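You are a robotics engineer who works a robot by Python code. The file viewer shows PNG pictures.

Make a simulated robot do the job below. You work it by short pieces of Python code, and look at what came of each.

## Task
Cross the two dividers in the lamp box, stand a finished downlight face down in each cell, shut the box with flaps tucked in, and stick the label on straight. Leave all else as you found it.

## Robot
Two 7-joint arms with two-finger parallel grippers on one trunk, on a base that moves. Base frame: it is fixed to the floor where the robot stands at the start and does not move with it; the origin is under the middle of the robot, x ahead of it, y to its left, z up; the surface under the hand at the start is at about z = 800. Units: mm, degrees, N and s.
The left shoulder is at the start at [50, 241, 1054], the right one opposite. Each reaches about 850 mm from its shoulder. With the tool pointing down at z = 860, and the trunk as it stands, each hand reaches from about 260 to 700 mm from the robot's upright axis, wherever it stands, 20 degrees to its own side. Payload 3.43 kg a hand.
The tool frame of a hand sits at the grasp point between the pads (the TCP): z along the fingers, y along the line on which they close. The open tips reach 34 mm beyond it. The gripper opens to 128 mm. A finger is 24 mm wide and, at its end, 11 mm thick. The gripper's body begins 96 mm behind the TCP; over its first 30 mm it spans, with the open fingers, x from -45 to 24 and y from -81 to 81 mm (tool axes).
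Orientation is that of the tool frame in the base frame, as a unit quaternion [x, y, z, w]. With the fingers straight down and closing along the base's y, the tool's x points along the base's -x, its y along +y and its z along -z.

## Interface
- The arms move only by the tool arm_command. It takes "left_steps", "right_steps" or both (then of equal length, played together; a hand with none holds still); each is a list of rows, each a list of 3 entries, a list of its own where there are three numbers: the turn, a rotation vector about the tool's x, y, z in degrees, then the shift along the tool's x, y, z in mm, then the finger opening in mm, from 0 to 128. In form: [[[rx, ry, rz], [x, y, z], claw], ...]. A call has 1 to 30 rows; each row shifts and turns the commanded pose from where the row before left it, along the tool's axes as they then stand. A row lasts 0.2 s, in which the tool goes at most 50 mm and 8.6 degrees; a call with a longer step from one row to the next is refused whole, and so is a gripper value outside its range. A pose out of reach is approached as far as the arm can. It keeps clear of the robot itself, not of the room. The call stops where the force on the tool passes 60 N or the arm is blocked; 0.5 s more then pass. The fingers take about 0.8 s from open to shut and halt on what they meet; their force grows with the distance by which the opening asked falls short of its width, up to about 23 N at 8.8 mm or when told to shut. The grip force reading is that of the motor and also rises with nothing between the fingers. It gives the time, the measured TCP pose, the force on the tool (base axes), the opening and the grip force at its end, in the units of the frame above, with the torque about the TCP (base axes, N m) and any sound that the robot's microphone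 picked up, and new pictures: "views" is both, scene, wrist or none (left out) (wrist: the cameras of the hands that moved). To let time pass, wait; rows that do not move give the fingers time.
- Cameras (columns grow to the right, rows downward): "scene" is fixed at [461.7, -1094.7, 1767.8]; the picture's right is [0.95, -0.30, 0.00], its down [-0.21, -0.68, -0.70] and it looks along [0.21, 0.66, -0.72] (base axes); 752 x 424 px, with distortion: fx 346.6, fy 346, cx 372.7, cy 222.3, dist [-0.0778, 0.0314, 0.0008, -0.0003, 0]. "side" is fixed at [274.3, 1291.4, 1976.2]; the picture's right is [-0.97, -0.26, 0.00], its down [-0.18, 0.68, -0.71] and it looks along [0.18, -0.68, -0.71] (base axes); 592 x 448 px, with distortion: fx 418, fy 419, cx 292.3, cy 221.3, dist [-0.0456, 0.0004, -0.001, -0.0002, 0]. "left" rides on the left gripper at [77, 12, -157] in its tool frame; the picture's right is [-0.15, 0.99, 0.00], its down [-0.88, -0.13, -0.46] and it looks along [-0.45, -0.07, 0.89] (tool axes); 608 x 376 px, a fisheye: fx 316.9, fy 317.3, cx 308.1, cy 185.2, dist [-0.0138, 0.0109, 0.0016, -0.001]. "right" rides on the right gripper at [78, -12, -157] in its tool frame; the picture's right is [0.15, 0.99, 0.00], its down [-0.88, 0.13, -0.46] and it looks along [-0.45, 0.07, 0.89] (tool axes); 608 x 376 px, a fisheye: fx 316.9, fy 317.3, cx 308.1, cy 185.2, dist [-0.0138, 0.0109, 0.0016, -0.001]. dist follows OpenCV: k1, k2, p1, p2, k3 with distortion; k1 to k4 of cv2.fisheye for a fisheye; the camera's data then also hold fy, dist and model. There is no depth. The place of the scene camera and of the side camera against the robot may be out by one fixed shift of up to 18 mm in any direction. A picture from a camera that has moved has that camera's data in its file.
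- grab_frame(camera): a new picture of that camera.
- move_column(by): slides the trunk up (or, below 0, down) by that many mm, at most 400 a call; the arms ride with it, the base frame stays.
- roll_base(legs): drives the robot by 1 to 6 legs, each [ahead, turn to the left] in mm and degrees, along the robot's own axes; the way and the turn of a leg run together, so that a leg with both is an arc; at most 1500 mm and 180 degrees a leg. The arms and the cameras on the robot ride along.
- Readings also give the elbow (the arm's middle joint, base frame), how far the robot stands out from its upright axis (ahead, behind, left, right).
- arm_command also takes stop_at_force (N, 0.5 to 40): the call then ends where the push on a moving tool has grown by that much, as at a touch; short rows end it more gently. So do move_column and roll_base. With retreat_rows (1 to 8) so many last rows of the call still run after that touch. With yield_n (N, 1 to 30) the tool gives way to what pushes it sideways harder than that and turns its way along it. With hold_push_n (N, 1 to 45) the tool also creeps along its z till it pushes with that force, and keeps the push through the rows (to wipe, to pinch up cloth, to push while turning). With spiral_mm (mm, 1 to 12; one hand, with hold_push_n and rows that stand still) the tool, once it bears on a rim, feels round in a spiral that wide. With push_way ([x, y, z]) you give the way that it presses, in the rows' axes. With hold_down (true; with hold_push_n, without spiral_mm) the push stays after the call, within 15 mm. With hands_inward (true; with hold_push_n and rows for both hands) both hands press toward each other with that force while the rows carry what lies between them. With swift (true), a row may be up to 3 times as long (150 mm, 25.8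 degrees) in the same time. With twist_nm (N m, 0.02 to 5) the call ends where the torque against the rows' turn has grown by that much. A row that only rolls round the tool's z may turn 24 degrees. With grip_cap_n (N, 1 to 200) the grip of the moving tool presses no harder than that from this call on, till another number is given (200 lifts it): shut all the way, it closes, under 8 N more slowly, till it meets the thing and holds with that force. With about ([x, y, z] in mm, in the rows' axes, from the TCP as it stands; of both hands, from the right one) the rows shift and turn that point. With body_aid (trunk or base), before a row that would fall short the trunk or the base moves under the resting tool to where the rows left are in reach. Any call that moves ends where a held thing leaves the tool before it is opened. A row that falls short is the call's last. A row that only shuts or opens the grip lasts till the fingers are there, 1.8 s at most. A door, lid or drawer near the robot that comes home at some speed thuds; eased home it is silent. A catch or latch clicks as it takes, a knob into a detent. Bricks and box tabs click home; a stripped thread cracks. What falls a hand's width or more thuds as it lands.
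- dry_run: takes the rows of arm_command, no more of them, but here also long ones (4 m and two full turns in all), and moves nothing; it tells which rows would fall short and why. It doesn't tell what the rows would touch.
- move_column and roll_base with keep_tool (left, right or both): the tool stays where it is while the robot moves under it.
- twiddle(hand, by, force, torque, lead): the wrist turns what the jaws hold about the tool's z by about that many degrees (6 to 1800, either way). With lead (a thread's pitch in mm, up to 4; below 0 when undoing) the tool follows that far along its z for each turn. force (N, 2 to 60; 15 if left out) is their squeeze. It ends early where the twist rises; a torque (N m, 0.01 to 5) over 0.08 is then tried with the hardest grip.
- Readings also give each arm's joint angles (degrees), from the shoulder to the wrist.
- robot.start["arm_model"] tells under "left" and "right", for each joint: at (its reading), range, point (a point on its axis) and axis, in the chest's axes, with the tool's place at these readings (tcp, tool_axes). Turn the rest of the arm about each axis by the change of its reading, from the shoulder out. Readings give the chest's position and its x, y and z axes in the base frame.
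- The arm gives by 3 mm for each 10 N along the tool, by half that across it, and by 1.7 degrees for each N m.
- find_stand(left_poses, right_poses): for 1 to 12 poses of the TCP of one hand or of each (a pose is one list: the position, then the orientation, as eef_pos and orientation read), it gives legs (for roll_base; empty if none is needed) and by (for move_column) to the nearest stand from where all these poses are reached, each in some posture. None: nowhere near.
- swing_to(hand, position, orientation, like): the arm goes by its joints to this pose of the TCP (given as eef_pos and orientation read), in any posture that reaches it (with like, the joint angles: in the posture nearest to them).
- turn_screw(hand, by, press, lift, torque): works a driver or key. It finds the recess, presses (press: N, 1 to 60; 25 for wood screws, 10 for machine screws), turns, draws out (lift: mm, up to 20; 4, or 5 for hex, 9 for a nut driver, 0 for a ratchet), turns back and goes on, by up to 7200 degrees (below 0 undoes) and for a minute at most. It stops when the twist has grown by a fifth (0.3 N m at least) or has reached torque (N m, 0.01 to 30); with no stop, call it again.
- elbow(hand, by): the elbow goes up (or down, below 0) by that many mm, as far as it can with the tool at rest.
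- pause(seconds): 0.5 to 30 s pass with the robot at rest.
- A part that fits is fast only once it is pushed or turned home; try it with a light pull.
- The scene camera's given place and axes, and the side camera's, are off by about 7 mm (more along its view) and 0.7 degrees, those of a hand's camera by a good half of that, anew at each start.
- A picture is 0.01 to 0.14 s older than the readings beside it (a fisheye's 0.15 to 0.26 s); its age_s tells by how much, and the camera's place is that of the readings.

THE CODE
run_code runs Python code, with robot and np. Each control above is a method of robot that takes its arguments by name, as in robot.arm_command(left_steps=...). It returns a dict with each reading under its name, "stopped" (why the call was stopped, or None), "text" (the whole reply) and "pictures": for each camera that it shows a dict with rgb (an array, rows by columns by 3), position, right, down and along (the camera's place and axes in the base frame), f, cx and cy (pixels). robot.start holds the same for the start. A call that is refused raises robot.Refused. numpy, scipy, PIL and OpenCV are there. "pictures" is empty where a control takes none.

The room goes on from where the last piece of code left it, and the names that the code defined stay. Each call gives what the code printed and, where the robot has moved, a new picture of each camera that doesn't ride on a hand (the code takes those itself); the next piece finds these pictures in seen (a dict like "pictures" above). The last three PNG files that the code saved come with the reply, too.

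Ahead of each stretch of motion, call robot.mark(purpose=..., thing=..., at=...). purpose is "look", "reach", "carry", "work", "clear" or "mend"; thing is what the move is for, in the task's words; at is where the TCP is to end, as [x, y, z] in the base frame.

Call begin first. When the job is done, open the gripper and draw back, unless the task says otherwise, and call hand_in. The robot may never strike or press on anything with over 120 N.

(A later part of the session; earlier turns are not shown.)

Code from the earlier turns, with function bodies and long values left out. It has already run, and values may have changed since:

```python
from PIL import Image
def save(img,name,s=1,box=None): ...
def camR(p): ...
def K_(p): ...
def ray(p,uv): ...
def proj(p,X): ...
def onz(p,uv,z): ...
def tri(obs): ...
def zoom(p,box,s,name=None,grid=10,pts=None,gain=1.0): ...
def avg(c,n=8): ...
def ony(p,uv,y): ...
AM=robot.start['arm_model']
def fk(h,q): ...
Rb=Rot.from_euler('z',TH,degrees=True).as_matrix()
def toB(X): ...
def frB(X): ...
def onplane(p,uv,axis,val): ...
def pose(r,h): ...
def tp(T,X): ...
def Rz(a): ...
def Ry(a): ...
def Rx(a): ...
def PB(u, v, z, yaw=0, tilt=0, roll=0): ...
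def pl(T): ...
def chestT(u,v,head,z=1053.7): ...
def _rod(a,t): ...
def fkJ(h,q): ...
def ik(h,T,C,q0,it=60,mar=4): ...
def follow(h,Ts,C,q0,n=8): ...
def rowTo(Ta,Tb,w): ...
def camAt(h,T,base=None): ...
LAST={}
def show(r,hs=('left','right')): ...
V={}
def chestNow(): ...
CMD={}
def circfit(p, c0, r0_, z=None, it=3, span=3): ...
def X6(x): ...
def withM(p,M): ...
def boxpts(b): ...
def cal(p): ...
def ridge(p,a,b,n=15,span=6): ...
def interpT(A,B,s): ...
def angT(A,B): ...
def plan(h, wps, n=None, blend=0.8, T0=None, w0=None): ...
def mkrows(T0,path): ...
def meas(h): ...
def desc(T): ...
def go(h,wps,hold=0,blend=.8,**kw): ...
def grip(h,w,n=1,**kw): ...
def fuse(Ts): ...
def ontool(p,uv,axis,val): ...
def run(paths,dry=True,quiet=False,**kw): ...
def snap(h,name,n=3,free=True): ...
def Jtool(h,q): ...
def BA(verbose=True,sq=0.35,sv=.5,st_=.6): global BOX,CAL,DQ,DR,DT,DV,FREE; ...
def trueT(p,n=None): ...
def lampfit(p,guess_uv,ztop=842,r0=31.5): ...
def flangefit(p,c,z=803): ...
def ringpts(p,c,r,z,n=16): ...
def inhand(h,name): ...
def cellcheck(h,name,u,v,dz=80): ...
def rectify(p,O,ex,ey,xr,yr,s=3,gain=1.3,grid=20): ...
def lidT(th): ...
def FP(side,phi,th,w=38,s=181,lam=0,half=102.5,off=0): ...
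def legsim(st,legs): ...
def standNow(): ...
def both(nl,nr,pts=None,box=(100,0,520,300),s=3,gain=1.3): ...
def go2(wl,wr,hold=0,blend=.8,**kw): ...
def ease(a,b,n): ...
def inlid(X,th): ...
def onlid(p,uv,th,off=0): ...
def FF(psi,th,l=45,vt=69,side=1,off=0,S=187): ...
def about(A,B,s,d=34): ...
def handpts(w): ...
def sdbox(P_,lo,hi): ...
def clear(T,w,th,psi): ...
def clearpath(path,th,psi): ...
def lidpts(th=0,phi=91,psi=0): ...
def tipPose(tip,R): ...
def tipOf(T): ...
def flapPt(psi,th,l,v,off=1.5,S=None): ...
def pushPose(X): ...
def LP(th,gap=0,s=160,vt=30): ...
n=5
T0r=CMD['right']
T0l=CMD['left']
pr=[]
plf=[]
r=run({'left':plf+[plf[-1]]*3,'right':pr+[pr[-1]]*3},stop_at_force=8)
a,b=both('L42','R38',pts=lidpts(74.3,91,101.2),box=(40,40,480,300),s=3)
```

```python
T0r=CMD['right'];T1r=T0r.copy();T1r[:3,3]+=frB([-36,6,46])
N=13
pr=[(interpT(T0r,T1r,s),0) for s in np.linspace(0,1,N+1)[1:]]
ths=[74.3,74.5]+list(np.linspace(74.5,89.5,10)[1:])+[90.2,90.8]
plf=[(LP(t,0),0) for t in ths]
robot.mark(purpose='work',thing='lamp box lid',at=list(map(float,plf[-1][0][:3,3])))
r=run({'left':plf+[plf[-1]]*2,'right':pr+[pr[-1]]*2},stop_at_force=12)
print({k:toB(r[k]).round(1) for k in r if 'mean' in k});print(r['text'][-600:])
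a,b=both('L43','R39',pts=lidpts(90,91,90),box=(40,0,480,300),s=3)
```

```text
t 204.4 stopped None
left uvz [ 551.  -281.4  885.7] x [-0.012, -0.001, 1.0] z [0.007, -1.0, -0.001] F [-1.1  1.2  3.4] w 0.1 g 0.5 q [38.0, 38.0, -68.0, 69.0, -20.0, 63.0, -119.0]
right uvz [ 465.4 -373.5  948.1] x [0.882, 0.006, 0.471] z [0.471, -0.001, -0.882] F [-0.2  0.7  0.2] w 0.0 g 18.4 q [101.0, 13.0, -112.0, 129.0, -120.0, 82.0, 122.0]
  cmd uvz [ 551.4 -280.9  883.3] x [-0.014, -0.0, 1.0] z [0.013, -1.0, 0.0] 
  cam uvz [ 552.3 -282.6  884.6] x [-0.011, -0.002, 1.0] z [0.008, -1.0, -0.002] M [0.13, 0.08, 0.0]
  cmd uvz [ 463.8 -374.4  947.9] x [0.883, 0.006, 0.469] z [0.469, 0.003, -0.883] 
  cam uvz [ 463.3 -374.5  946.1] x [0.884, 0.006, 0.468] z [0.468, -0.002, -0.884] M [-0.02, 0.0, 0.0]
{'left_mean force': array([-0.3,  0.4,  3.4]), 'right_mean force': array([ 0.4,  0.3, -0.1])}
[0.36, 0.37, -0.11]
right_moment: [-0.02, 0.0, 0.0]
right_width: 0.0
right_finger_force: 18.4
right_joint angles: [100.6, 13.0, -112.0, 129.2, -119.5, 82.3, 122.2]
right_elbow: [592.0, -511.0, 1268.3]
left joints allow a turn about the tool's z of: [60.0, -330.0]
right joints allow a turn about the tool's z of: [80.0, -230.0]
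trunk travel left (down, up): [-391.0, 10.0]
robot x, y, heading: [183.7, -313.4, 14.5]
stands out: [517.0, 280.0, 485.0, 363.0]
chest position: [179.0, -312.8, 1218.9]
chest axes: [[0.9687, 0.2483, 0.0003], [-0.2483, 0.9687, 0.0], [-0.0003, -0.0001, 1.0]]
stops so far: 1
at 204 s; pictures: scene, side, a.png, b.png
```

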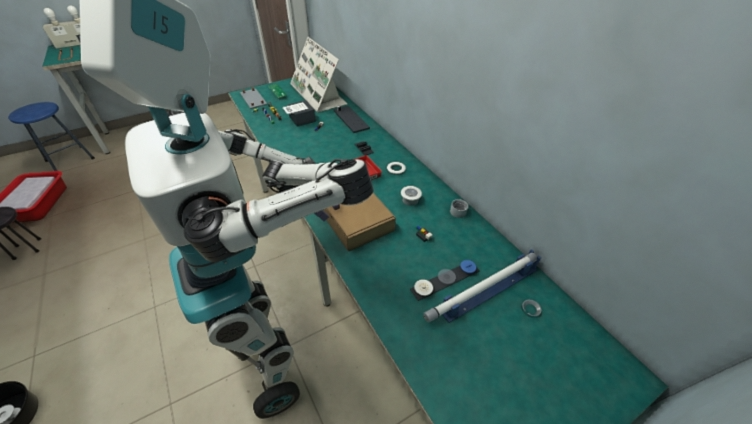

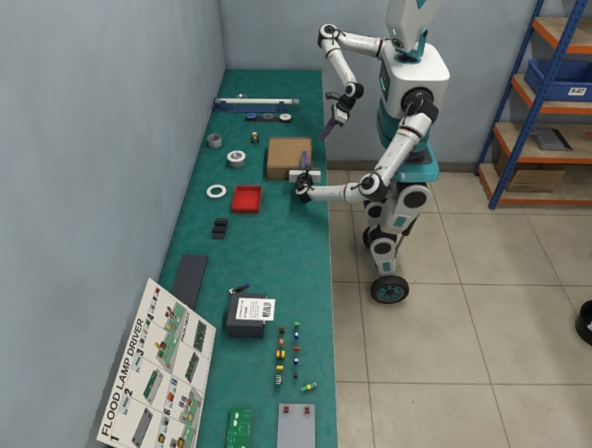

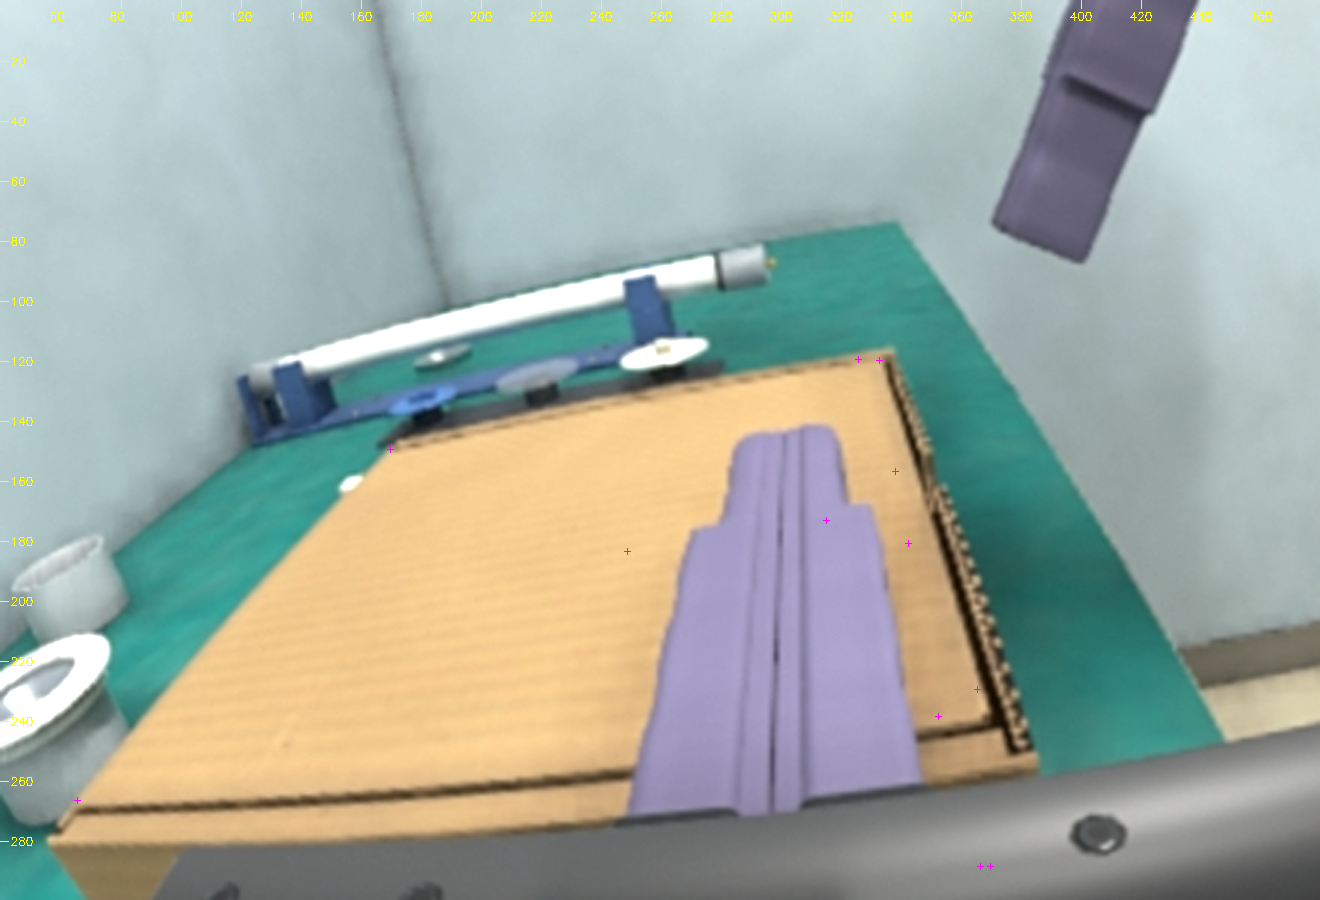

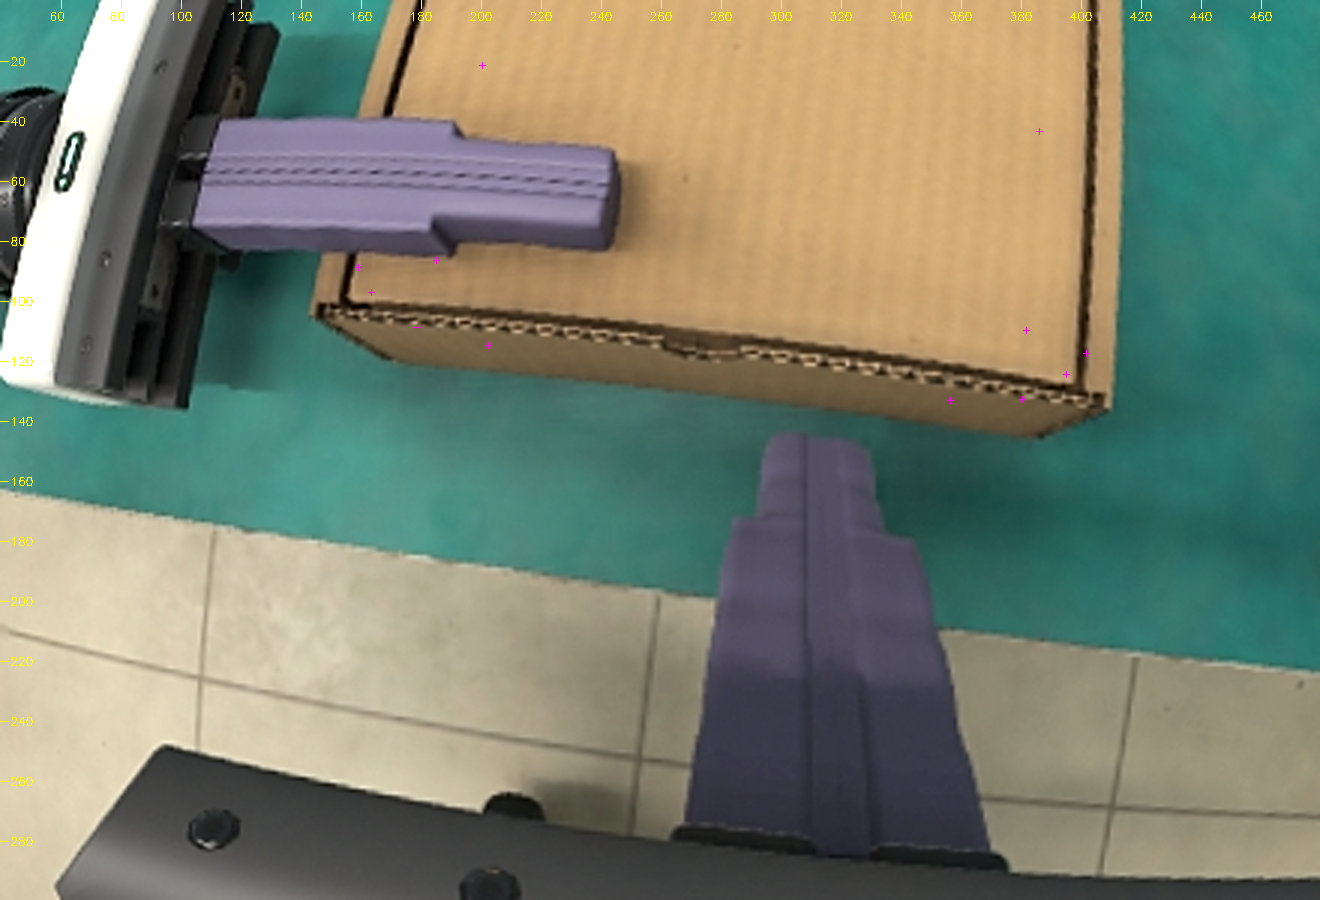

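```python
i1=zoom(b,(138,70,208,130),8,grid=10,gain=1.2);i2=zoom(b,(355,95,425,155),8,grid=10,gain=1.2)
i3=zoom(a,(330,205,400,265),8,grid=10,gain=1.0);i4=zoom(a,(295,100,365,160),8,grid=10,gain=1.0)
Image.fromarray(np.vstack([np.hstack([i1,i2]),np.hstack([i3,i4])])).save('a.png')
p=cal(snap('side','D6')|{'hand':'side'})
i1=zoom(p,(215,270,325,400),8,grid=10,gain=1.0);Image.fromarray(i1).save('b.png')
print([k for k in r if k not in('text','pictures')])
```

```text
['stopped', 't', 'left_eef_pos', 'left_orientation', 'left_force', 'left_mean force', 'left_moment', 'left_width', 'left_finger_force', 'left_joint angles', 'left_elbow', 'right_eef_pos', 'right_orientation', 'right_force', 'right_mean force', 'right_moment', 'right_width', 'right_finger_force', 'right_joint angles', 'right_elbow', "left joints allow a turn about the tool's z of", "right joints allow a turn about the tool's z of", 'trunk travel left (down, up)', 'robot x, y, heading', 'stands out', 'chest position', 'chest axes', 'stops so far']
at 204 s; pictures: a.png, b.png
```

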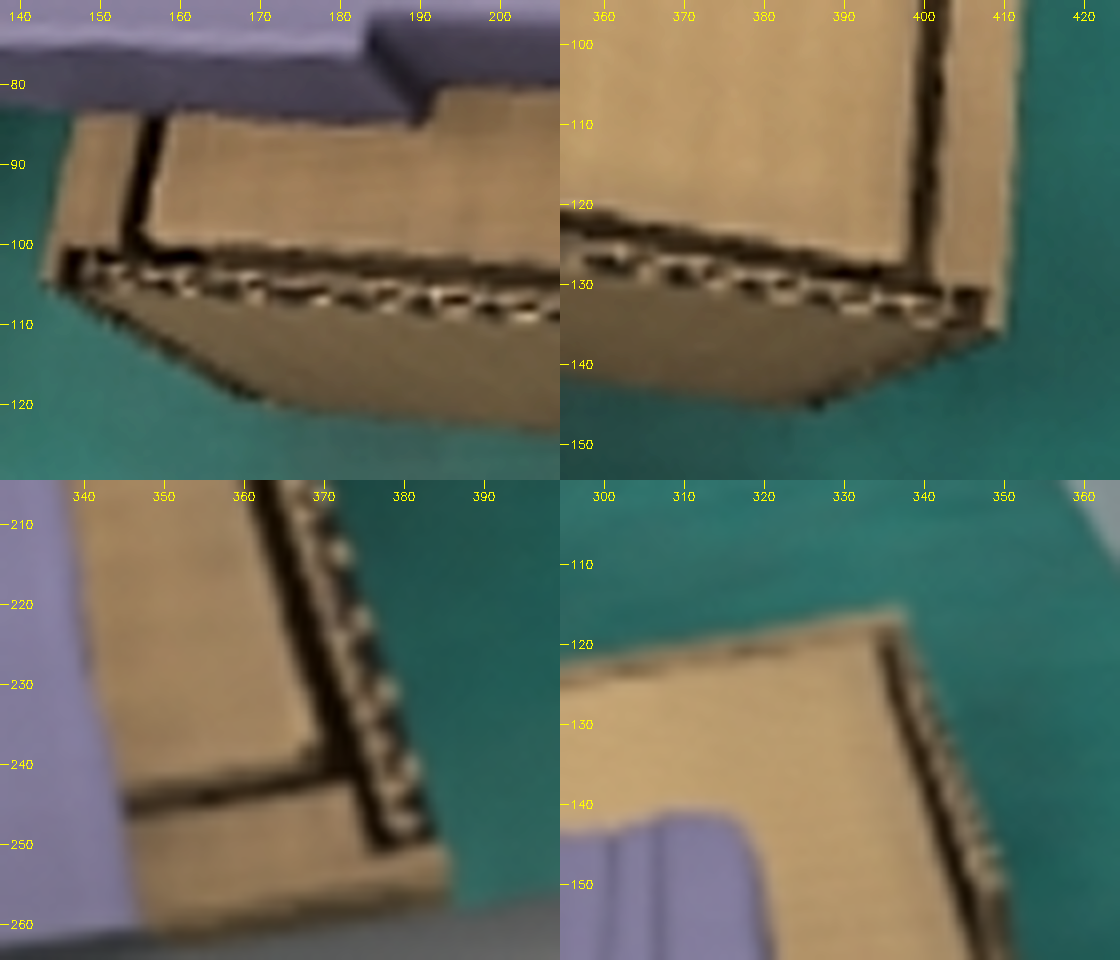

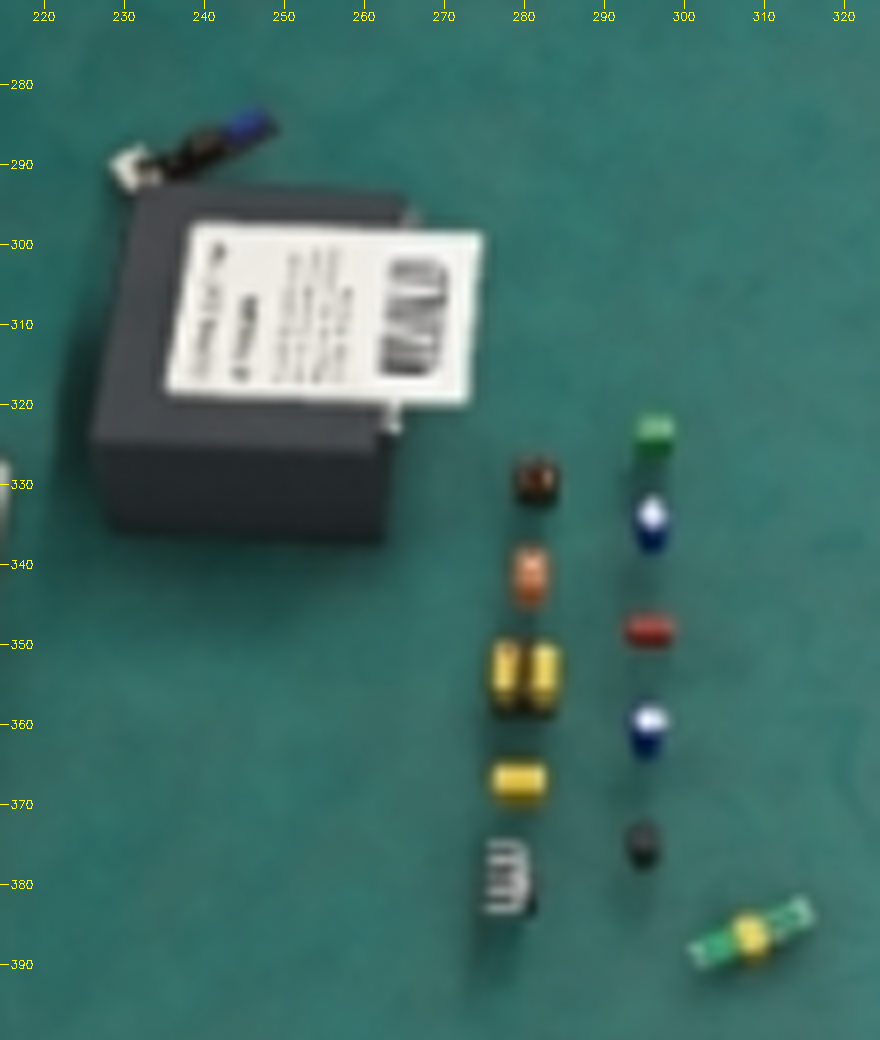

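```python
for nm,o in(('lidL',[(b,(156.3,98.5)),(a,(369,239.5))]),('wallL',[(b,(143,104.5)),(a,(385,251))]),('lidR',[(b,(398,127)),(a,(334.5,119))]),('wallR',[(b,(410,136)),(a,(337.5,115.5))])):
    X,e=tri([(p,np.array(uv,float)) for p,uv in o]);print(nm,toB(X).round(1),e)
Lc=frB([700,485,881])
ims=[]
for k in V:
    if k[0] in 'LR':
        p=cal(k);uv=proj(p,Lc)[0];d=np.linalg.norm(np.array(p['position'])-Lc)
        if 15<uv[0]<593 and 10<uv[1]<366 and (Lc-np.array(p['position']))@np.array(p['along'])>0: print(k,uv.round(),round(d),toB(p['position']).round())
```

```text
lidL [ 522.1 -241.4  870.7] [array([ 0.1, -0.4]), array([0.8, 0.1])]
wallL [ 516.2 -230.2  871.6] [array([ 0.3, -0.8]), array([1.7, 0.1])]
lidR [ 523.7 -445.1  871.7] [array([-0. ,  0.1]), array([-0.1, -0. ])]
wallR [ 518.9 -456.7  871.6] [array([ 0.2, -0.7]), array([0.6, 0.1])]
L1 [509. 233.] 593 [ 297.  269. 1258.]
R1 [236. 321.] 1095 [ 403. -546. 1103.]
L2 [569.  32.] 540 [ 542.  132. 1257.]
R2 [328. 337.] 1210 [ 503. -688. 1103.]
L0 [531. 263.] 544 [ 297.  270. 1177.]
R3 [327. 337.] 1209 [ 503. -687. 1102.]
R4 [327. 337.] 1209 [ 503. -687. 1103.]
R5 [327. 337.] 1209 [ 503. -687. 1103.]
R6 [327. 337.] 1209 [ 503. -687. 1103.]
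R7 [327. 337.] 1209 [ 503. -687. 1103.]
R8 [327. 337.] 1209 [ 503. -687. 1103.]
R9 [327. 337.] 1209 [ 503. -687. 1103.]
R10 [327. 337.] 1209 [ 503. -687. 1103.]
R11 [327. 337.] 1209 [ 503. -687. 1103.]
R12 [327. 337.] 1209 [ 503. -687. 1103.]
R13 [327. 337.] 1209 [ 503. -687. 1103.]
R14 [327. 337.] 1209 [ 503. -687. 1103.]
R15 [327. 337.] 1209 [ 503. -687. 1103.]
L23 [535. 264.] 331 [ 528.  265. 1058.]
R16 [327. 337.] 1209 [ 503. -687. 1103.]
L24 [558. 298.] 309 [ 527.  265. 1012.]
R17 [327. 337.] 1209 [ 503. -687. 1103.]
R18 [328. 315.] 1228 [ 504. -687. 1188.]
R19 [228. 309.] 1297 [ 627. -773. 1188.]
at 204 s; pictures: none, as the robot has not moved
```

```python
ims=[]
for k,bx in(('L23',(468,195,608,335)),('L24',(468,228,608,368)),('L0',(468,195,608,335)),('L1',(440,165,580,305)),('L2',(468,0,608,140))):
    ims.append(zoom(cal(k),bx,5,grid=10,gain=1.1))
Image.fromarray(np.hstack(ims[:2])).save('a.png');Image.fromarray(np.hstack(ims[2:4])).save('b.png')
p=cal(snap('scene','S5')|{'hand':'scene'})
Image.fromarray(np.hstack([ims[4],zoom(p,(265,80,335,150),10,grid=10)])).save('c.png')
```

```text
at 204 s; pictures: a.png, b.png, c.png
```

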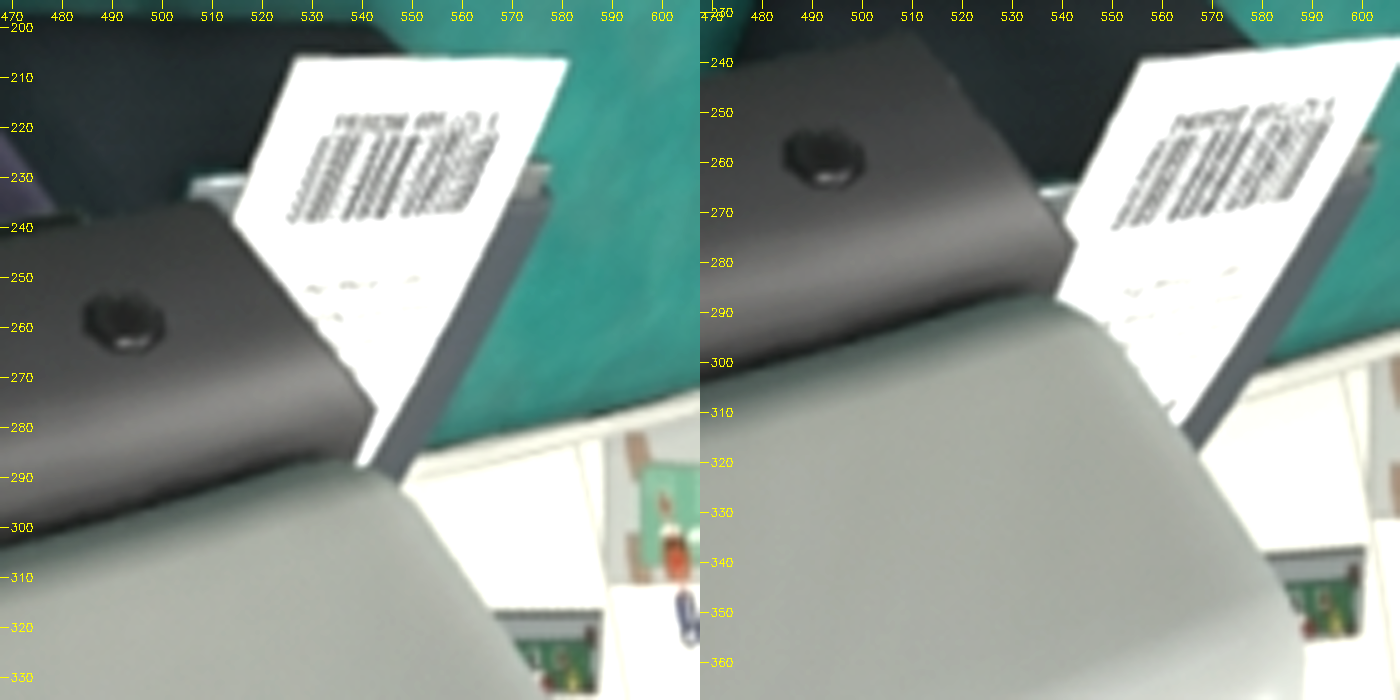

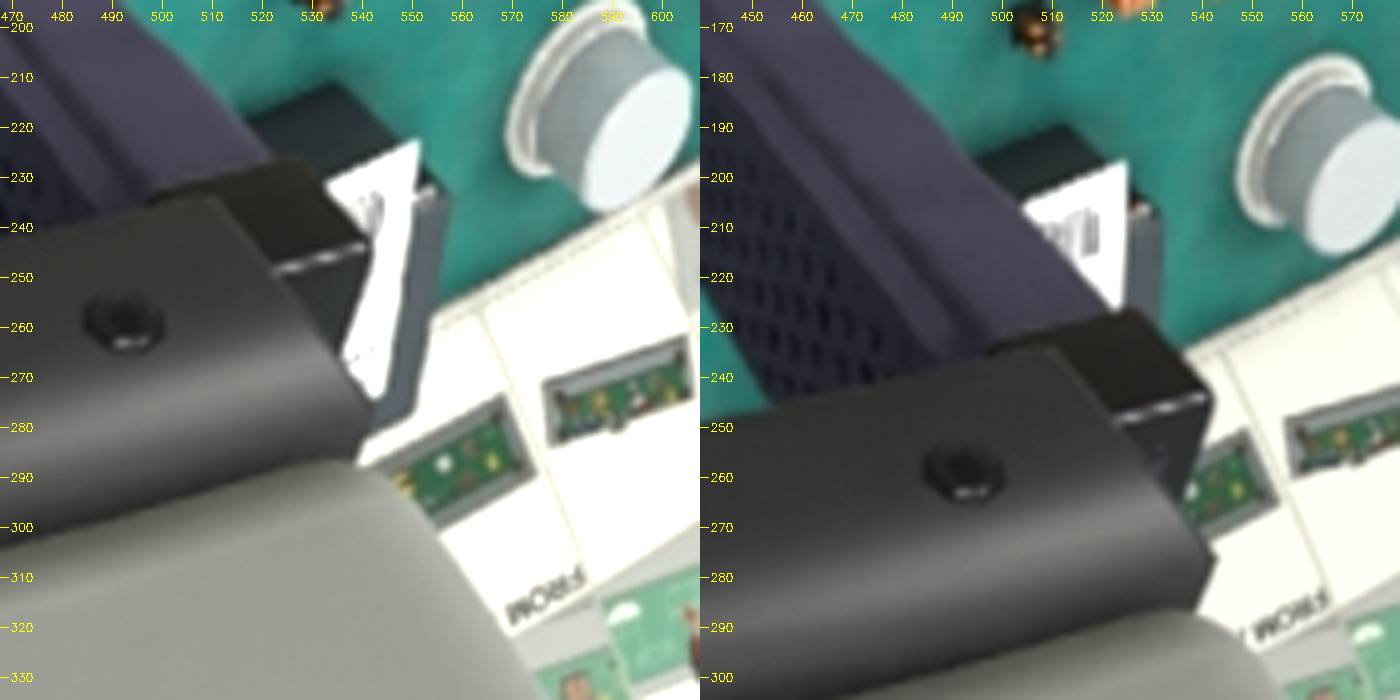

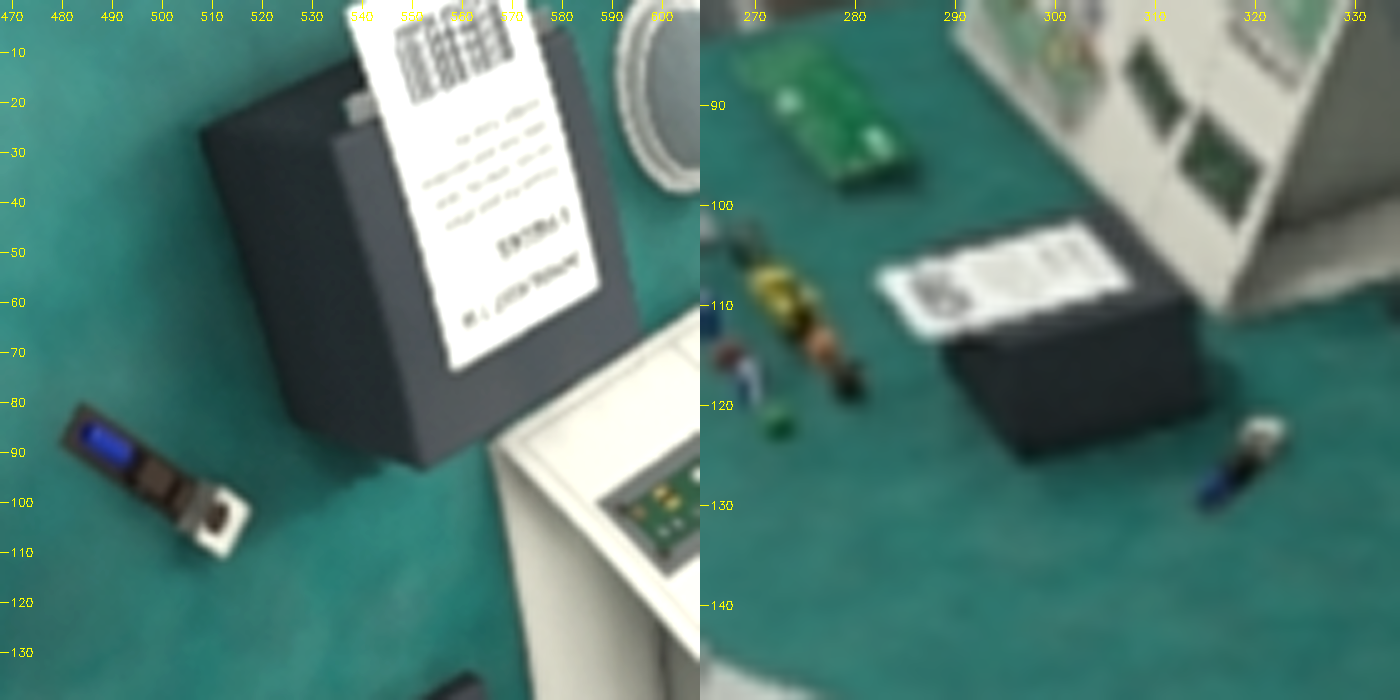

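```python
def TRI(nm,obs):
    X,e=tri([(cal(k) if k[0] in 'LR' else cal(V[k]|{'hand':'side' if k[0]=='D' else 'scene'}),np.array(uv,float)) for k,uv in obs]);print(nm,toB(X).round(1),[x.tolist() for x in e]);return toB(X)
NR=TRI('NR',[('L23',(526.7,205.7)),('L24',(556,239.3)),('D6',(274.8,298.5)),('S5',(286,113.5))])
NL=TRI('NL',[('L23',(581.3,206.4)),('L0',(551.5,222.3)),('L1',(525,196.5)),('D6',(273,319.8)),('S5',(282,106.5))])
TRI('NLh',[('L23',(581.3,206.4)),('L0',(551.5,222.3)),('L1',(525,196.5))])
FR=TRI('FR',[('L2',(558,73.8)),('D6',(238.4,297.3)),('S5',(307.5,108))])
FL=TRI('FL',[('L2',(587.5,57)),('L0',(543,274.5)),('D6',(235.2,318.5)),('S5',(302.5,101.5))])
TRI('barR',[('L23',(506,230)),('L2',(536.5,19.5)),('D6',(266.5,295.8))])
TRI('barL',[('L23',(577.5,227.5)),('L0',(555,232)),('D6',(264.5,323))])
TRI('dispTopFarR',[('L2',(552.5,93.5)),('D6',(231.8,292.3)),('S5',(314,108.5))])
TRI('dispBotNearR',[('L2',(507.3,26)),('S5',(297,125.5))])
TRI('dispBotNearL',[('L0',(534.5,211)),('L1',(512,189.5)),('D6',(262.5,337.3))])
for z in(875,880,885):
    print(z,toB(onz(cal('L23'),[(526.7,205.7),(581.3,206.4),(514,239),(548,272)],z)).round(1).tolist())
print(AM['left']['range'])
```

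```text
NR [637.5 446.3 876.2] [[-0.4, -0.2], [1.1, 0.1], [0.6, 0.1], [0.4, -0.1]]
NL [640.1 524.  876.7] [[0.3, 0.5], [0.1, 1.4], [0.2, 0.5], [0.1, 0.3], [-0.3, 0.5]]
NLh [640.4 525.3 874.6] [[-0.3, -0.4], [0.0, 0.5], [0.2, -0.3]]
FR [753.6 444.  875.5] [[0.4, 0.5], [0.4, 0.1], [0.1, 0.0]]
FL [755.7 520.5 876.2] [[0.5, 0.6], [0.6, 0.2], [0.0, -0.1], [-0.1, 0.4]]
barR [664.1 435.4 873.5] [[-0.8, 1.1], [0.5, 0.9], [0.7, 0.3]]
barL [664.8 534.4 875.1] [[-0.0, 0.1], [-0.2, 0.7], [0.3, 0.3]]
dispTopFarR [779.2 423.7 873.8] [[0.4, 0.8], [-0.2, -0.1], [-0.3, 0.2]]
dispBotNearR [673.2 422.8 806.3] [[0.4, 1.2], [-0.4, 0.1]]
dispBotNearL [674.6 541.5 802.3] [[-0.2, 0.6], [0.1, -0.2], [0.2, 0.2]]
875 [[638.5, 448.0, 875.0], [640.6, 525.5, 875.0], [672.1, 448.2, 875.0], [720.3, 521.2, 875.0]]
880 [[635.4, 443.0, 880.0], [637.5, 518.3, 880.0], [668.2, 443.1, 880.0], [715.1, 514.2, 880.0]]
885 [[632.4, 438.0, 885.0], [634.4, 511.2, 885.0], [664.2, 438.1, 885.0], [709.8, 507.2, 885.0]]
[[-66.0, 170.0], [-23.0, 147.0], [-147.0, 147.0], [2.0, 144.0], [-164.0, 164.0], [-115.0, 115.0], [-172.0, 172.0]]
at 204 s; pictures: none, as the robot has not moved
```

```python
# rail half length from the right camera's view of the left gripper
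b=cal('R39');TL=V['L43']['Tc']
def ontoolplane(p,uv,T,ax,val):
    Ti=np.linalg.inv(T);d=ray(p,uv)@Ti[:3,:3].T;o=tp(Ti,p['position'])[0];t=(val-o[ax])/d[:,ax];return o+d*t[:,None]
print(ontoolplane(b,[(102,135),(80,133),(58,130)],TL,2,-97).round(1),ontoolplane(b,[(58,128),(41,125)],TL,0,20).round(1))
def labT(u,v,z,yaw,pitch=0):
    # label frame: origin mid of near edge, x toward far end, z up; pitch>0: far end lower
    T=np.eye(4);T[:3,:3]=Rb@Rz(yaw)@Ry(pitch);T[:3,3]=frB([u,v,z]);return T
def gripT(beta,depth=None,yoff=0,side=1,pitch=0):
    # tool in label frame; side=1: camera on the left
    if depth is None: depth=23-12*abs(np.sin(np.radians(beta)))
    M=np.eye(4);M[:3,:3]=Rz(beta)@Ry(pitch)@np.array([[0,0,1],[side,0,0],[0,side,0.]]);M[:3,3]=np.array([depth,yoff,0])-34*M[:3,2];return M
LAB=labT(638.8,485,875.6,-1.6)
print(np.linalg.det(gripT(0)[:3,:3]),desc(LAB@gripT(30,pitch=6)),desc(labT(560,-343,887,.75,8)))
for beta in(0,15,30,45,60):
    pk=LAB@gripT(beta,pitch=6)
    for nm,P in(('front',labT(560,-343,887,.75,8)),('side',labT(618,-285,887,-89.25,8))):
        pc=P@gripT(beta)
        r1=robot.find_stand(left_poses=[pl(pk),pl(pc)]);print(beta,nm,{k:r1[k] for k in r1 if k in('legs','by')})
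    r1=robot.find_stand(left_poses=[pl(pk)]);print(beta,'pick only',{k:r1[k] for k in r1 if k in('legs','by')})
```

```text
[[-23.7  63.8 -97. ]
 [ 11.5  67.  -97. ]
 [ 41.   68.8 -97. ]] [[  20.    65.1 -116.5]
 [  20.    63.6 -138.9]]
1.0 uvz [626.  468.4 879.2] x [-0.476, 0.88, 0.0] z [0.875, 0.473, -0.105] uvz [ 560. -343.  887.] x [0.99, 0.013, -0.139] z [0.139, 0.002, 0.99]
0 front {'legs': [[0.0, 63.4], [167.7, 0.0], [0.0, -78.4]], 'by': -100.0}
0 side {'legs': [[0.0, 63.4], [167.7, 0.0], [0.0, -63.4]], 'by': -200.0}
0 pick only {'legs': [[0.0, 71.6], [237.2, 0.0], [0.0, -71.6]], 'by': -100.0}
15 front {'legs': [[0.0, -90.0], [-75.0, 0.0], [0.0, 90.0]], 'by': -100.0}
15 side {'legs': [[0.0, 63.4], [167.7, 0.0], [0.0, -63.4]], 'by': -100.0}
15 pick only {'legs': [[0.0, 63.4], [167.7, 0.0], [0.0, -63.4]], 'by': -100.0}
30 front {'legs': [[0.0, -45.0], [-106.1, 0.0], [0.0, 15.0]], 'by': -300.0}
30 side {'legs': [[0.0, 45.0], [106.1, 0.0], [0.0, -45.0]], 'by': -100.0}
30 pick only {'legs': [[0.0, 45.0], [106.1, 0.0], [0.0, -45.0]], 'by': -100.0}
45 front {'legs': [[0.0, -30.0]], 'by': -300.0}
45 side {'legs': [[0.0, 45.0], [106.1, 0.0], [0.0, -45.0]], 'by': -100.0}
45 pick only {'legs': [[0.0, 45.0], [106.1, 0.0], [0.0, -45.0]], 'by': -100.0}
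60 front {'legs': [[0.0, -90.0], [-75.0, 0.0], [0.0, 30.0]], 'by': -300.0}
60 side {'legs': [[0.0, 45.0], [106.1, 0.0], [0.0, -45.0]], 'by': -100.0}
60 pick only {'legs': [[0.0, 45.0], [106.1, 0.0], [0.0, -45.0]], 'by': -100.0}
at 204 s; pictures: scene, side
```

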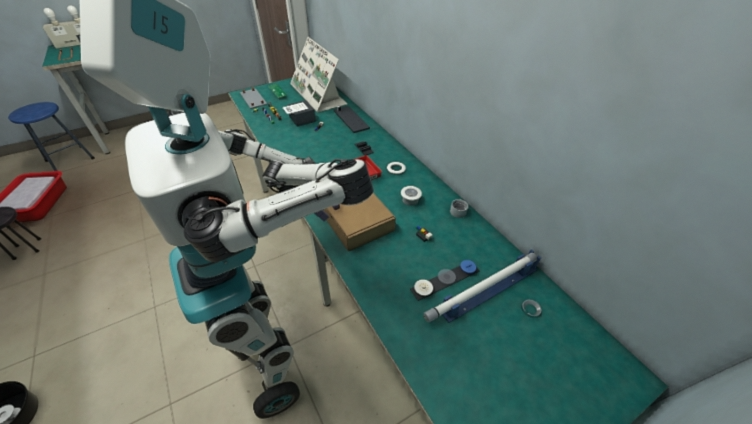

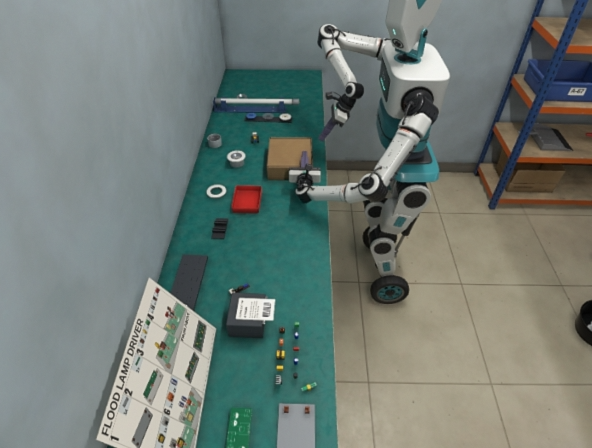

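```python
C=chestNow();qL=np.array(LAST['r']['left_joint angles']);qR=np.array(LAST['r']['right_joint angles'])
F,ps,J=fkJ('left',qL);print(toB(tp(C,ps)).round(),toB((C@F)[:3,3]),standNow(),toB(C[:3,3]))
for beta in(25,35,45,60):
    pk=LAB@gripT(beta,pitch=4)
    T1=CMD['left'].copy();T1[:3,3]+=[0,0,60]
    T2=pk.copy();T2[:3,3]+=frB([-40,-150,60])
    d=robot.dry_run(left_steps=mkrows(CMD['left'],[(T1,0),(interpT(T1,T2,.5),0),(T2,0),(pk,0)]));print(beta,d['text'])
    for dz in(-100,-200,-300):
        C2=C.copy();C2[2,3]+=dz
        import io,contextlib
        with contextlib.redirect_stdout(io.StringIO()) as f: q=follow('left',[T1,T2,pk],C2,qL,n=10)
        print('   ',dz,f.getvalue().strip().split('\n')[-1])
```

```text
[[ 149. -168. 1219.]
 [ 148. -104. 1219.]
 [ 192.  -46. 1161.]
 [ 310.   73. 1022.]
 [ 389.   47.  971.]
 [ 550.  -46.  885.]
 [ 550. -101.  885.]] [ 551.7 -281.5  884.7] [ 101.6 -345.8    1. ] [ 101.6 -345.8 1218.9]
25 left hand would fall short: row 4 (row 4: the arm is stretched; short by 27.0 mm and 0.0 degrees; the last pose is in reach with the trunk moved by -200.0 mm; with body_aid the robot looks for a place from which the rows are in reach)
    -100 [625.6 471.  878. ] q [ 29.  68. -46.  36.  46.  26. -50.] err 0.0 elb [ 217.  181. 1015.] wr [410. 378. 894.]
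    -200 [625.6 471.  878. ] q [ 23.  82. -37.  54.  51.  15. -51.] err 0.2 elb [179. 202. 974.] wr [410. 377. 894.]
    -300 [625.6 471.  878. ] q [ 140.   91. -143.   62.  160.   -6. -160.] err 5.1 elb [159. 207. 914.] wr [409. 374. 900.]
35 left hand would fall short: row 4 (row 4: the arm is stretched; short by 4.0 mm and 0.0 degrees; the last pose is in reach with the trunk moved by -150.0 mm; with body_aid the robot looks for a place from which the rows are in reach)
    -100 [626.6 465.9 878. ] q [  13.   64.  -15.   50.   81.   12. -101.] err 0.2 elb [195. 172. 985.] wr [430. 336. 895.]
    -200 [626.6 465.9 878. ] q [   8.   80.  -17.   64.  134.   13. -139.] err 0.1 elb [170. 200. 960.] wr [430. 336. 894.]
    -300 [626.6 465.9 878. ] q [-26. 118. -23.  70. 136.  27. -88.] err 0.1 elb [ 220.  175. 1036.] wr [430. 336. 894.]
45 every row is in reach
    -100 [628.7 461.3 878. ] q [  14.   59.  -11.   57.  130.   20. -155.] err 0.2 elb [200. 162. 967.] wr [458. 299. 894.]
    -200 [628.7 461.3 878. ] q [  89.   83. -114.   70.  157.   32. -141.] err 0.0 elb [ 197.  203. 1010.] wr [458. 300. 894.]
    -300 [628.7 461.3 878. ] q [-39. 135. -32.  74. 160.  36. -82.] err 6.9 elb [ 289.  126. 1073.] wr [451. 307. 896.]
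60 every row is in reach
    -100 [633.6 455.8 878. ] q [  29.   60.  -35.   56.  148.   44. -162.] err 0.0 elb [239. 160. 982.] wr [510. 255. 894.]
    -200 [633.6 455.8 878. ] q [  35.   71.  -41.   68.  160.   48. -168.] err 10.3 elb [221. 186. 934.] wr [508. 257. 880.]
    -300 [633.6 455.8 878. ] q [  45.   77.  -47.   72.  160.   48. -168.] err 36.7 elb [213. 195. 868.] wr [505. 263. 844.]
at 204 s; pictures: scene, side
```

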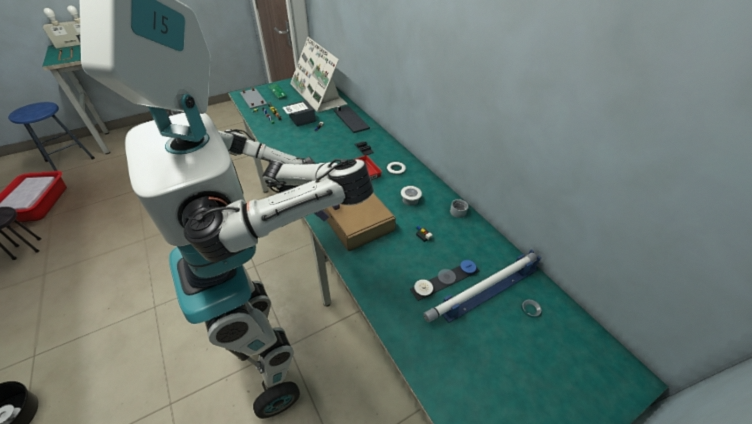

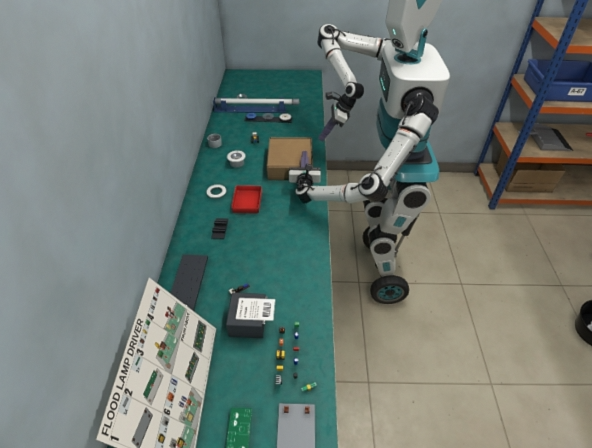

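```python
import io,contextlib
def fol(h,Ts,C,q0,n=10):
    with contextlib.redirect_stdout(io.StringIO()) as f: q=follow(h,Ts,C,q0,n=n)
    return q,f.getvalue().strip().split('\n')[-1]
T1=CMD['left'].copy();T1[:3,3]+=[0,0,60]
Rp=PB(640,-480,1000,180,0)
for beta in(10,20,30,45):
    pk=LAB@gripT(beta,pitch=4);pc=labT(565,-335,887,.75,8)@gripT(beta)
    T2=pc.copy();T2[:3,3]+=frB([0,200,60]);T3=pc.copy();T3[:3,3]+=[0,0,40]
    ls=mkrows(CMD['left'],[(T1,0),(interpT(T1,T2,.5),0),(T2,0),(T3,0),(pc,0)]);rs=mkrows(CMD['right'],[(Rp,0)]*5)
    d=robot.dry_run(left_steps=ls,right_steps=rs);print(beta,d['text'])
    for dz,du in((-150,0),(-150,-100),(-250,0)):
        C2=C.copy();C2[2,3]+=dz;C3=C2.copy();C3[:3,3]+=frB([du,0,0])
        T4=pk.copy();T4[:3,3]+=frB([-40,-150,60])
        q,s=fol('left',[T1,T4,pk],C2,qL);q2,s2=fol('left',[T4,T2,T3,pc],C3,q)
        print('  ',dz,du,s,'\n        ',s2)
```

```text
10 every row is in reach
   -150 0 [626.2 479.5 878. ] q [ 59.  59. -42.   6. -15.  57. -16.] err 11.3 elb [260. 172. 980.] wr [392. 430. 901.] 
         [ 552.6 -341.1  888.7] q [  34.  -19.  -89.    6.   87.  100. -122.] err 239.0 elb [ 309. -220.  830.] wr [ 468. -326.  598.]
   -150 -100 [626.2 479.5 878. ] q [ 59.  59. -42.   6. -15.  57. -16.] err 11.3 elb [260. 172. 980.] wr [392. 430. 901.] 
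         [ 552.6 -341.1  888.7] q [  44.  -19.  -88.    6.   95.   82. -121.] err 199.1 elb [ 249. -220.  863.] wr [ 448. -325.  663.]
   -250 0 [626.2 479.5 878. ] q [-62. 110.  -0.  36.  76.  49. -27.] err 9.9 elb [ 244.  190. 1000.] wr [391. 432. 900.] 
         [ 552.6 -341.1  888.7] q [ -62.  143.   42.  140.  160.   74. -141.] err 152.7 elb [ 377.   76. 1076.] wr [ 375. -166.  897.]
20 left hand would fall short: row 4 (row 4: joint 6, 7 at its end (1 is at the shoulder); short by 151.0 mm and 0.0 degrees; another posture of the arm reaches the last pose; with body_aid the robot looks for a place from which the rows are in reach)
   -150 0 [625.5 473.8 878. ] q [ 31.  73. -44.  38.  28.  28. -33.] err 0.3 elb [207. 190. 989.] wr [402. 399. 894.] 
         [ 552.2 -346.8  888.8] q [ -62.  143.   33.  140.  160.   69. -134.] err 196.0 elb [ 377.   78. 1173.] wr [ 370. -143.  970.]
   -150 -100 [625.5 473.8 878. ] q [ 31.  73. -44.  38.  28.  28. -33.] err 0.3 elb [207. 190. 989.] wr [402. 399. 894.] 
         [ 552.2 -346.8  888.8] q [ 22. -17. -51.  90. -69. -81. -31.] err 0.0 elb [ 172. -206.  803.] wr [ 334. -430.  920.]
   -250 0 [625.5 473.8 878. ] q [ 23.  83. -28.  51.   6.  19. -11.] err 0.2 elb [177. 203. 933.] wr [402. 399. 894.] 
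         [ 552.2 -346.8  888.8] q [ -62.  143.   41.  140.  160.   77. -142.] err 184.3 elb [ 377.   76. 1076.] wr [ 375. -164.  895.]
30 left hand would fall short: row 3, 4, 5 (row 3: the arm would meet the robot's body; short by 42.0 mm and 46.0 degrees; another posture of the arm reaches the last pose; with body_aid the robot looks for a place from which the rows are in reach)
   -150 0 [626.  468.4 878. ] q [ 15.  75. -26.  54.  74.  13. -81.] err 0.2 elb [183. 193. 986.] wr [419. 356. 894.] 
         [ 552.9 -352.2  888.7] q [  62.    5.  -98.  104.  160.  111. -168.] err 97.3 elb [419. -94. 919.] wr [ 376. -391.  896.]
   -150 -100 [626.  468.4 878. ] q [ 15.  75. -26.  54.  74.  13. -81.] err 0.2 elb [183. 193. 986.] wr [419. 356. 894.] 
         [ 552.9 -352.2  888.7] q [  63.  -10.  -94.   73.  160.  111. -168.] err 41.0 elb [ 317. -171.  929.] wr [ 363. -465.  885.]
   -250 0 [626.  468.4 878. ] q [  21.   88.  -33.   64.  106.    8. -102.] err 0.2 elb [166. 206. 955.] wr [419. 356. 894.] 
         [ 552.9 -352.2  888.7] q [ -62.  143.   40.  140.  160.  111. -154.] err 266.6 elb [ 377.   76. 1075.] wr [ 374. -161.  890.]
45 left hand would fall short: row 3, 4, 5 (row 3: the arm would meet the robot's body; short by 43.0 mm and 53.0 degrees; no clear posture reaches the last pose from here; it does with the tool turned by [-2.0, -1.0, -15.0] degrees about the base axes; with body_aid the robot looks for a place from which the rows are in reach)
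   -150 0 [628.7 461.3 878. ] q [ 100.   75. -143.   64.  152.   39. -119.] err 0.0 elb [ 237.  194. 1069.] wr [458. 300. 894.] 
         [ 555.9 -359.2  888.3] q [  58.  -19.  -92.   61.  160.  111. -168.] err 127.0 elb [ 392. -219.  916.] wr [ 455. -510.  871.]
   -150 -100 [628.7 461.3 878. ] q [ 100.   75. -143.   64.  152.   39. -119.] err 0.0 elb [ 237.  194. 1069.] wr [458. 300. 894.] 
         [ 555.9 -359.2  888.3] q [  62.  -19.  -90.   54.  160.  111. -168.] err 53.5 elb [ 302. -219.  934.] wr [ 401. -499.  885.]
   -250 0 [628.7 461.3 878. ] q [-56. 143. -41.  72. 160.  43. -59.] err 15.0 elb [ 350.   97. 1092.] wr [447. 313. 907.] 
         [ 555.9 -359.2  888.3] q [ -62.  143.   40.  140.  160.  111. -158.] err 290.9 elb [ 377.   76. 1075.] wr [ 374. -162.  892.]
at 204 s; pictures: scene, side
```

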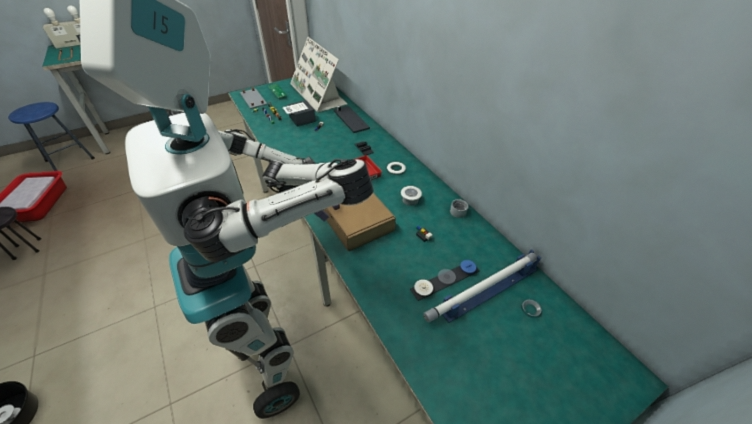

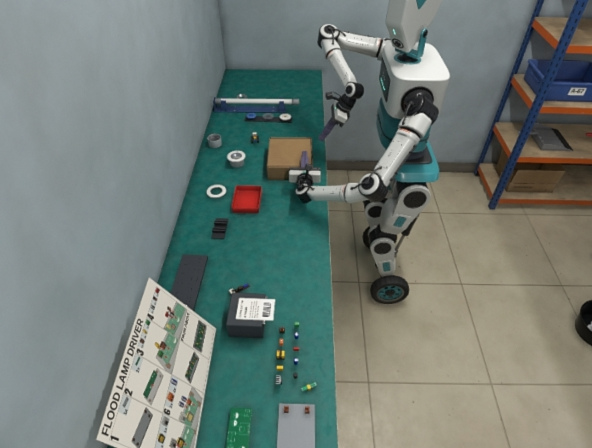

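```python
def HT(u,v,z,az,pitch,roll):
    # level tool: azimuth, pitch down, roll 0 = camera on top, -90 = camera on the left
    T=np.eye(4);T[:3,:3]=Rb@Rz(az)@Ry(pitch)@np.array([[0,0,1],[0,-1,0],[1,0,0.]])@Rz(roll);T[:3,3]=frB([u,v,z]);return T
BETA=52;YOFF=-6
GR=gripT(BETA,depth=21.5-12*np.sin(np.radians(BETA)),yoff=YOFF,pitch=4)
pk=LAB@GR;print(desc(pk),desc(HT(0,0,0,50.4,4,-90)),desc(HT(0,0,0,-89.3,0,0)))
pre=pk@X6([0,0,-62,0,0,0]);pre[:3,3]+=[0,0,14]
W1=HT(551,-268,918,-87,3,0);W2=HT(580,-90,965,-36,10,-38);W3=HT(598,215,945,22,8,-80)
wl=[(W1,0,22),(W2,8,44,7.6),(W3,24,44,7.6),(pre,32,40,7)]
HOV=PB(612,-398,873+34+48,180,0)
Tm=CMD['right'].copy();Tm[:3,3]+=frB([15,-5,18])
wr=[(Tm,0,10),(HOV,0,16,4)]
pL=plan('left',wl);pR=plan('right',wr);print(len(pL),len(pR))
pR=[(CMD['right'],0)]*2+pR;pR+= [pR[-1]]*(len(pL)-len(pR))
d=robot.dry_run(left_steps=mkrows(CMD['left'],pL),right_steps=mkrows(CMD['right'],pR));print(d['text'])
q=follow('left',[W1,W2,W3,pre,pk],C,qL);q=follow('right',[Tm,HOV],C,qR)
print(clearpath(pL[1:],90,90),clearpath(pR,90,90))
d=robot.dry_run(left_steps=mkrows(CMD['left'],[(W1,0),(W2,0),(W3,0),(pre,0),(pk,0),(pk@X6([0,0,8,0,0,0]),0)]));print(d['text'])
print(max(np.linalg.norm(x[0]) for x in mkrows(CMD['left'],pL)),max(np.linalg.norm(x[1]) for x in mkrows(CMD['left'],pL)))
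```

```text
uvz [629.1 452.5 878. ] x [-0.771, 0.637, 0.0] z [0.636, 0.769, -0.07] uvz [0. 0. 0.] x [-0.771, 0.637, 0.0] z [0.636, 0.769, -0.07] uvz [0. 0. 0.] x [0.0, 0.0, 1.0] z [0.012, -1.0, 0.0]
27 13
every row is in reach
[ 551. -268.  918.] q [  40.   45.  -68.   81.  -20.   55. -113.] err 0.1 elb [ 298.  106. 1046.] wr [539. -33. 930.]
[580. -90. 965.] q [  -8.   71.  -23.  116.   36.    8. -121.] err 0.0 elb [ 146.  186. 1107.] wr [ 392.   47. 1006.]
[598. 215. 945.] q [  -6.   12.   34.  104.   35.  -25. -120.] err 0.1 elb [130. -27. 919.] wr [381. 127. 978.]
[589.6 404.9 896.3] q [  19.   14.   50.   65.   26.   -3. -121.] err 0.0 elb [253. -10. 942.] wr [440. 223. 913.]
[629.1 452.5 878. ] q [  28.   31.   31.   33.   30.   13. -110.] err 0.1 elb [284.  67. 998.] wr [479. 271. 894.]
[ 478.8 -379.4  965.9] q [ 103.   16. -110.  129. -117.   81.  118.] err 0.0 elb [ 454. -648. 1280.] wr [ 368. -380. 1174.]
[ 612. -398.  955.] q [  96.   16. -105.   80.  -82.   79.   63.] err 0.0 elb [ 458. -650. 1247.] wr [ 612. -398. 1191.]
{'lid': (np.float64(20.5), 0), 'front': (np.float64(25.0), 0), 'side': (np.float64(24.0), 0), 'box': (np.float64(24.0), 0), 'table': (np.float64(21.2), 25)} {'lid': (np.float64(47.5), 14), 'front': (np.float64(53.6), 8), 'side': (np.float64(60.5), 14), 'box': (np.float64(51.0), 14), 'table': (np.float64(111.2), 0)}
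every row is in reach
7.5771537066812025 39.87975635095346
at 204 s; pictures: scene, side
```

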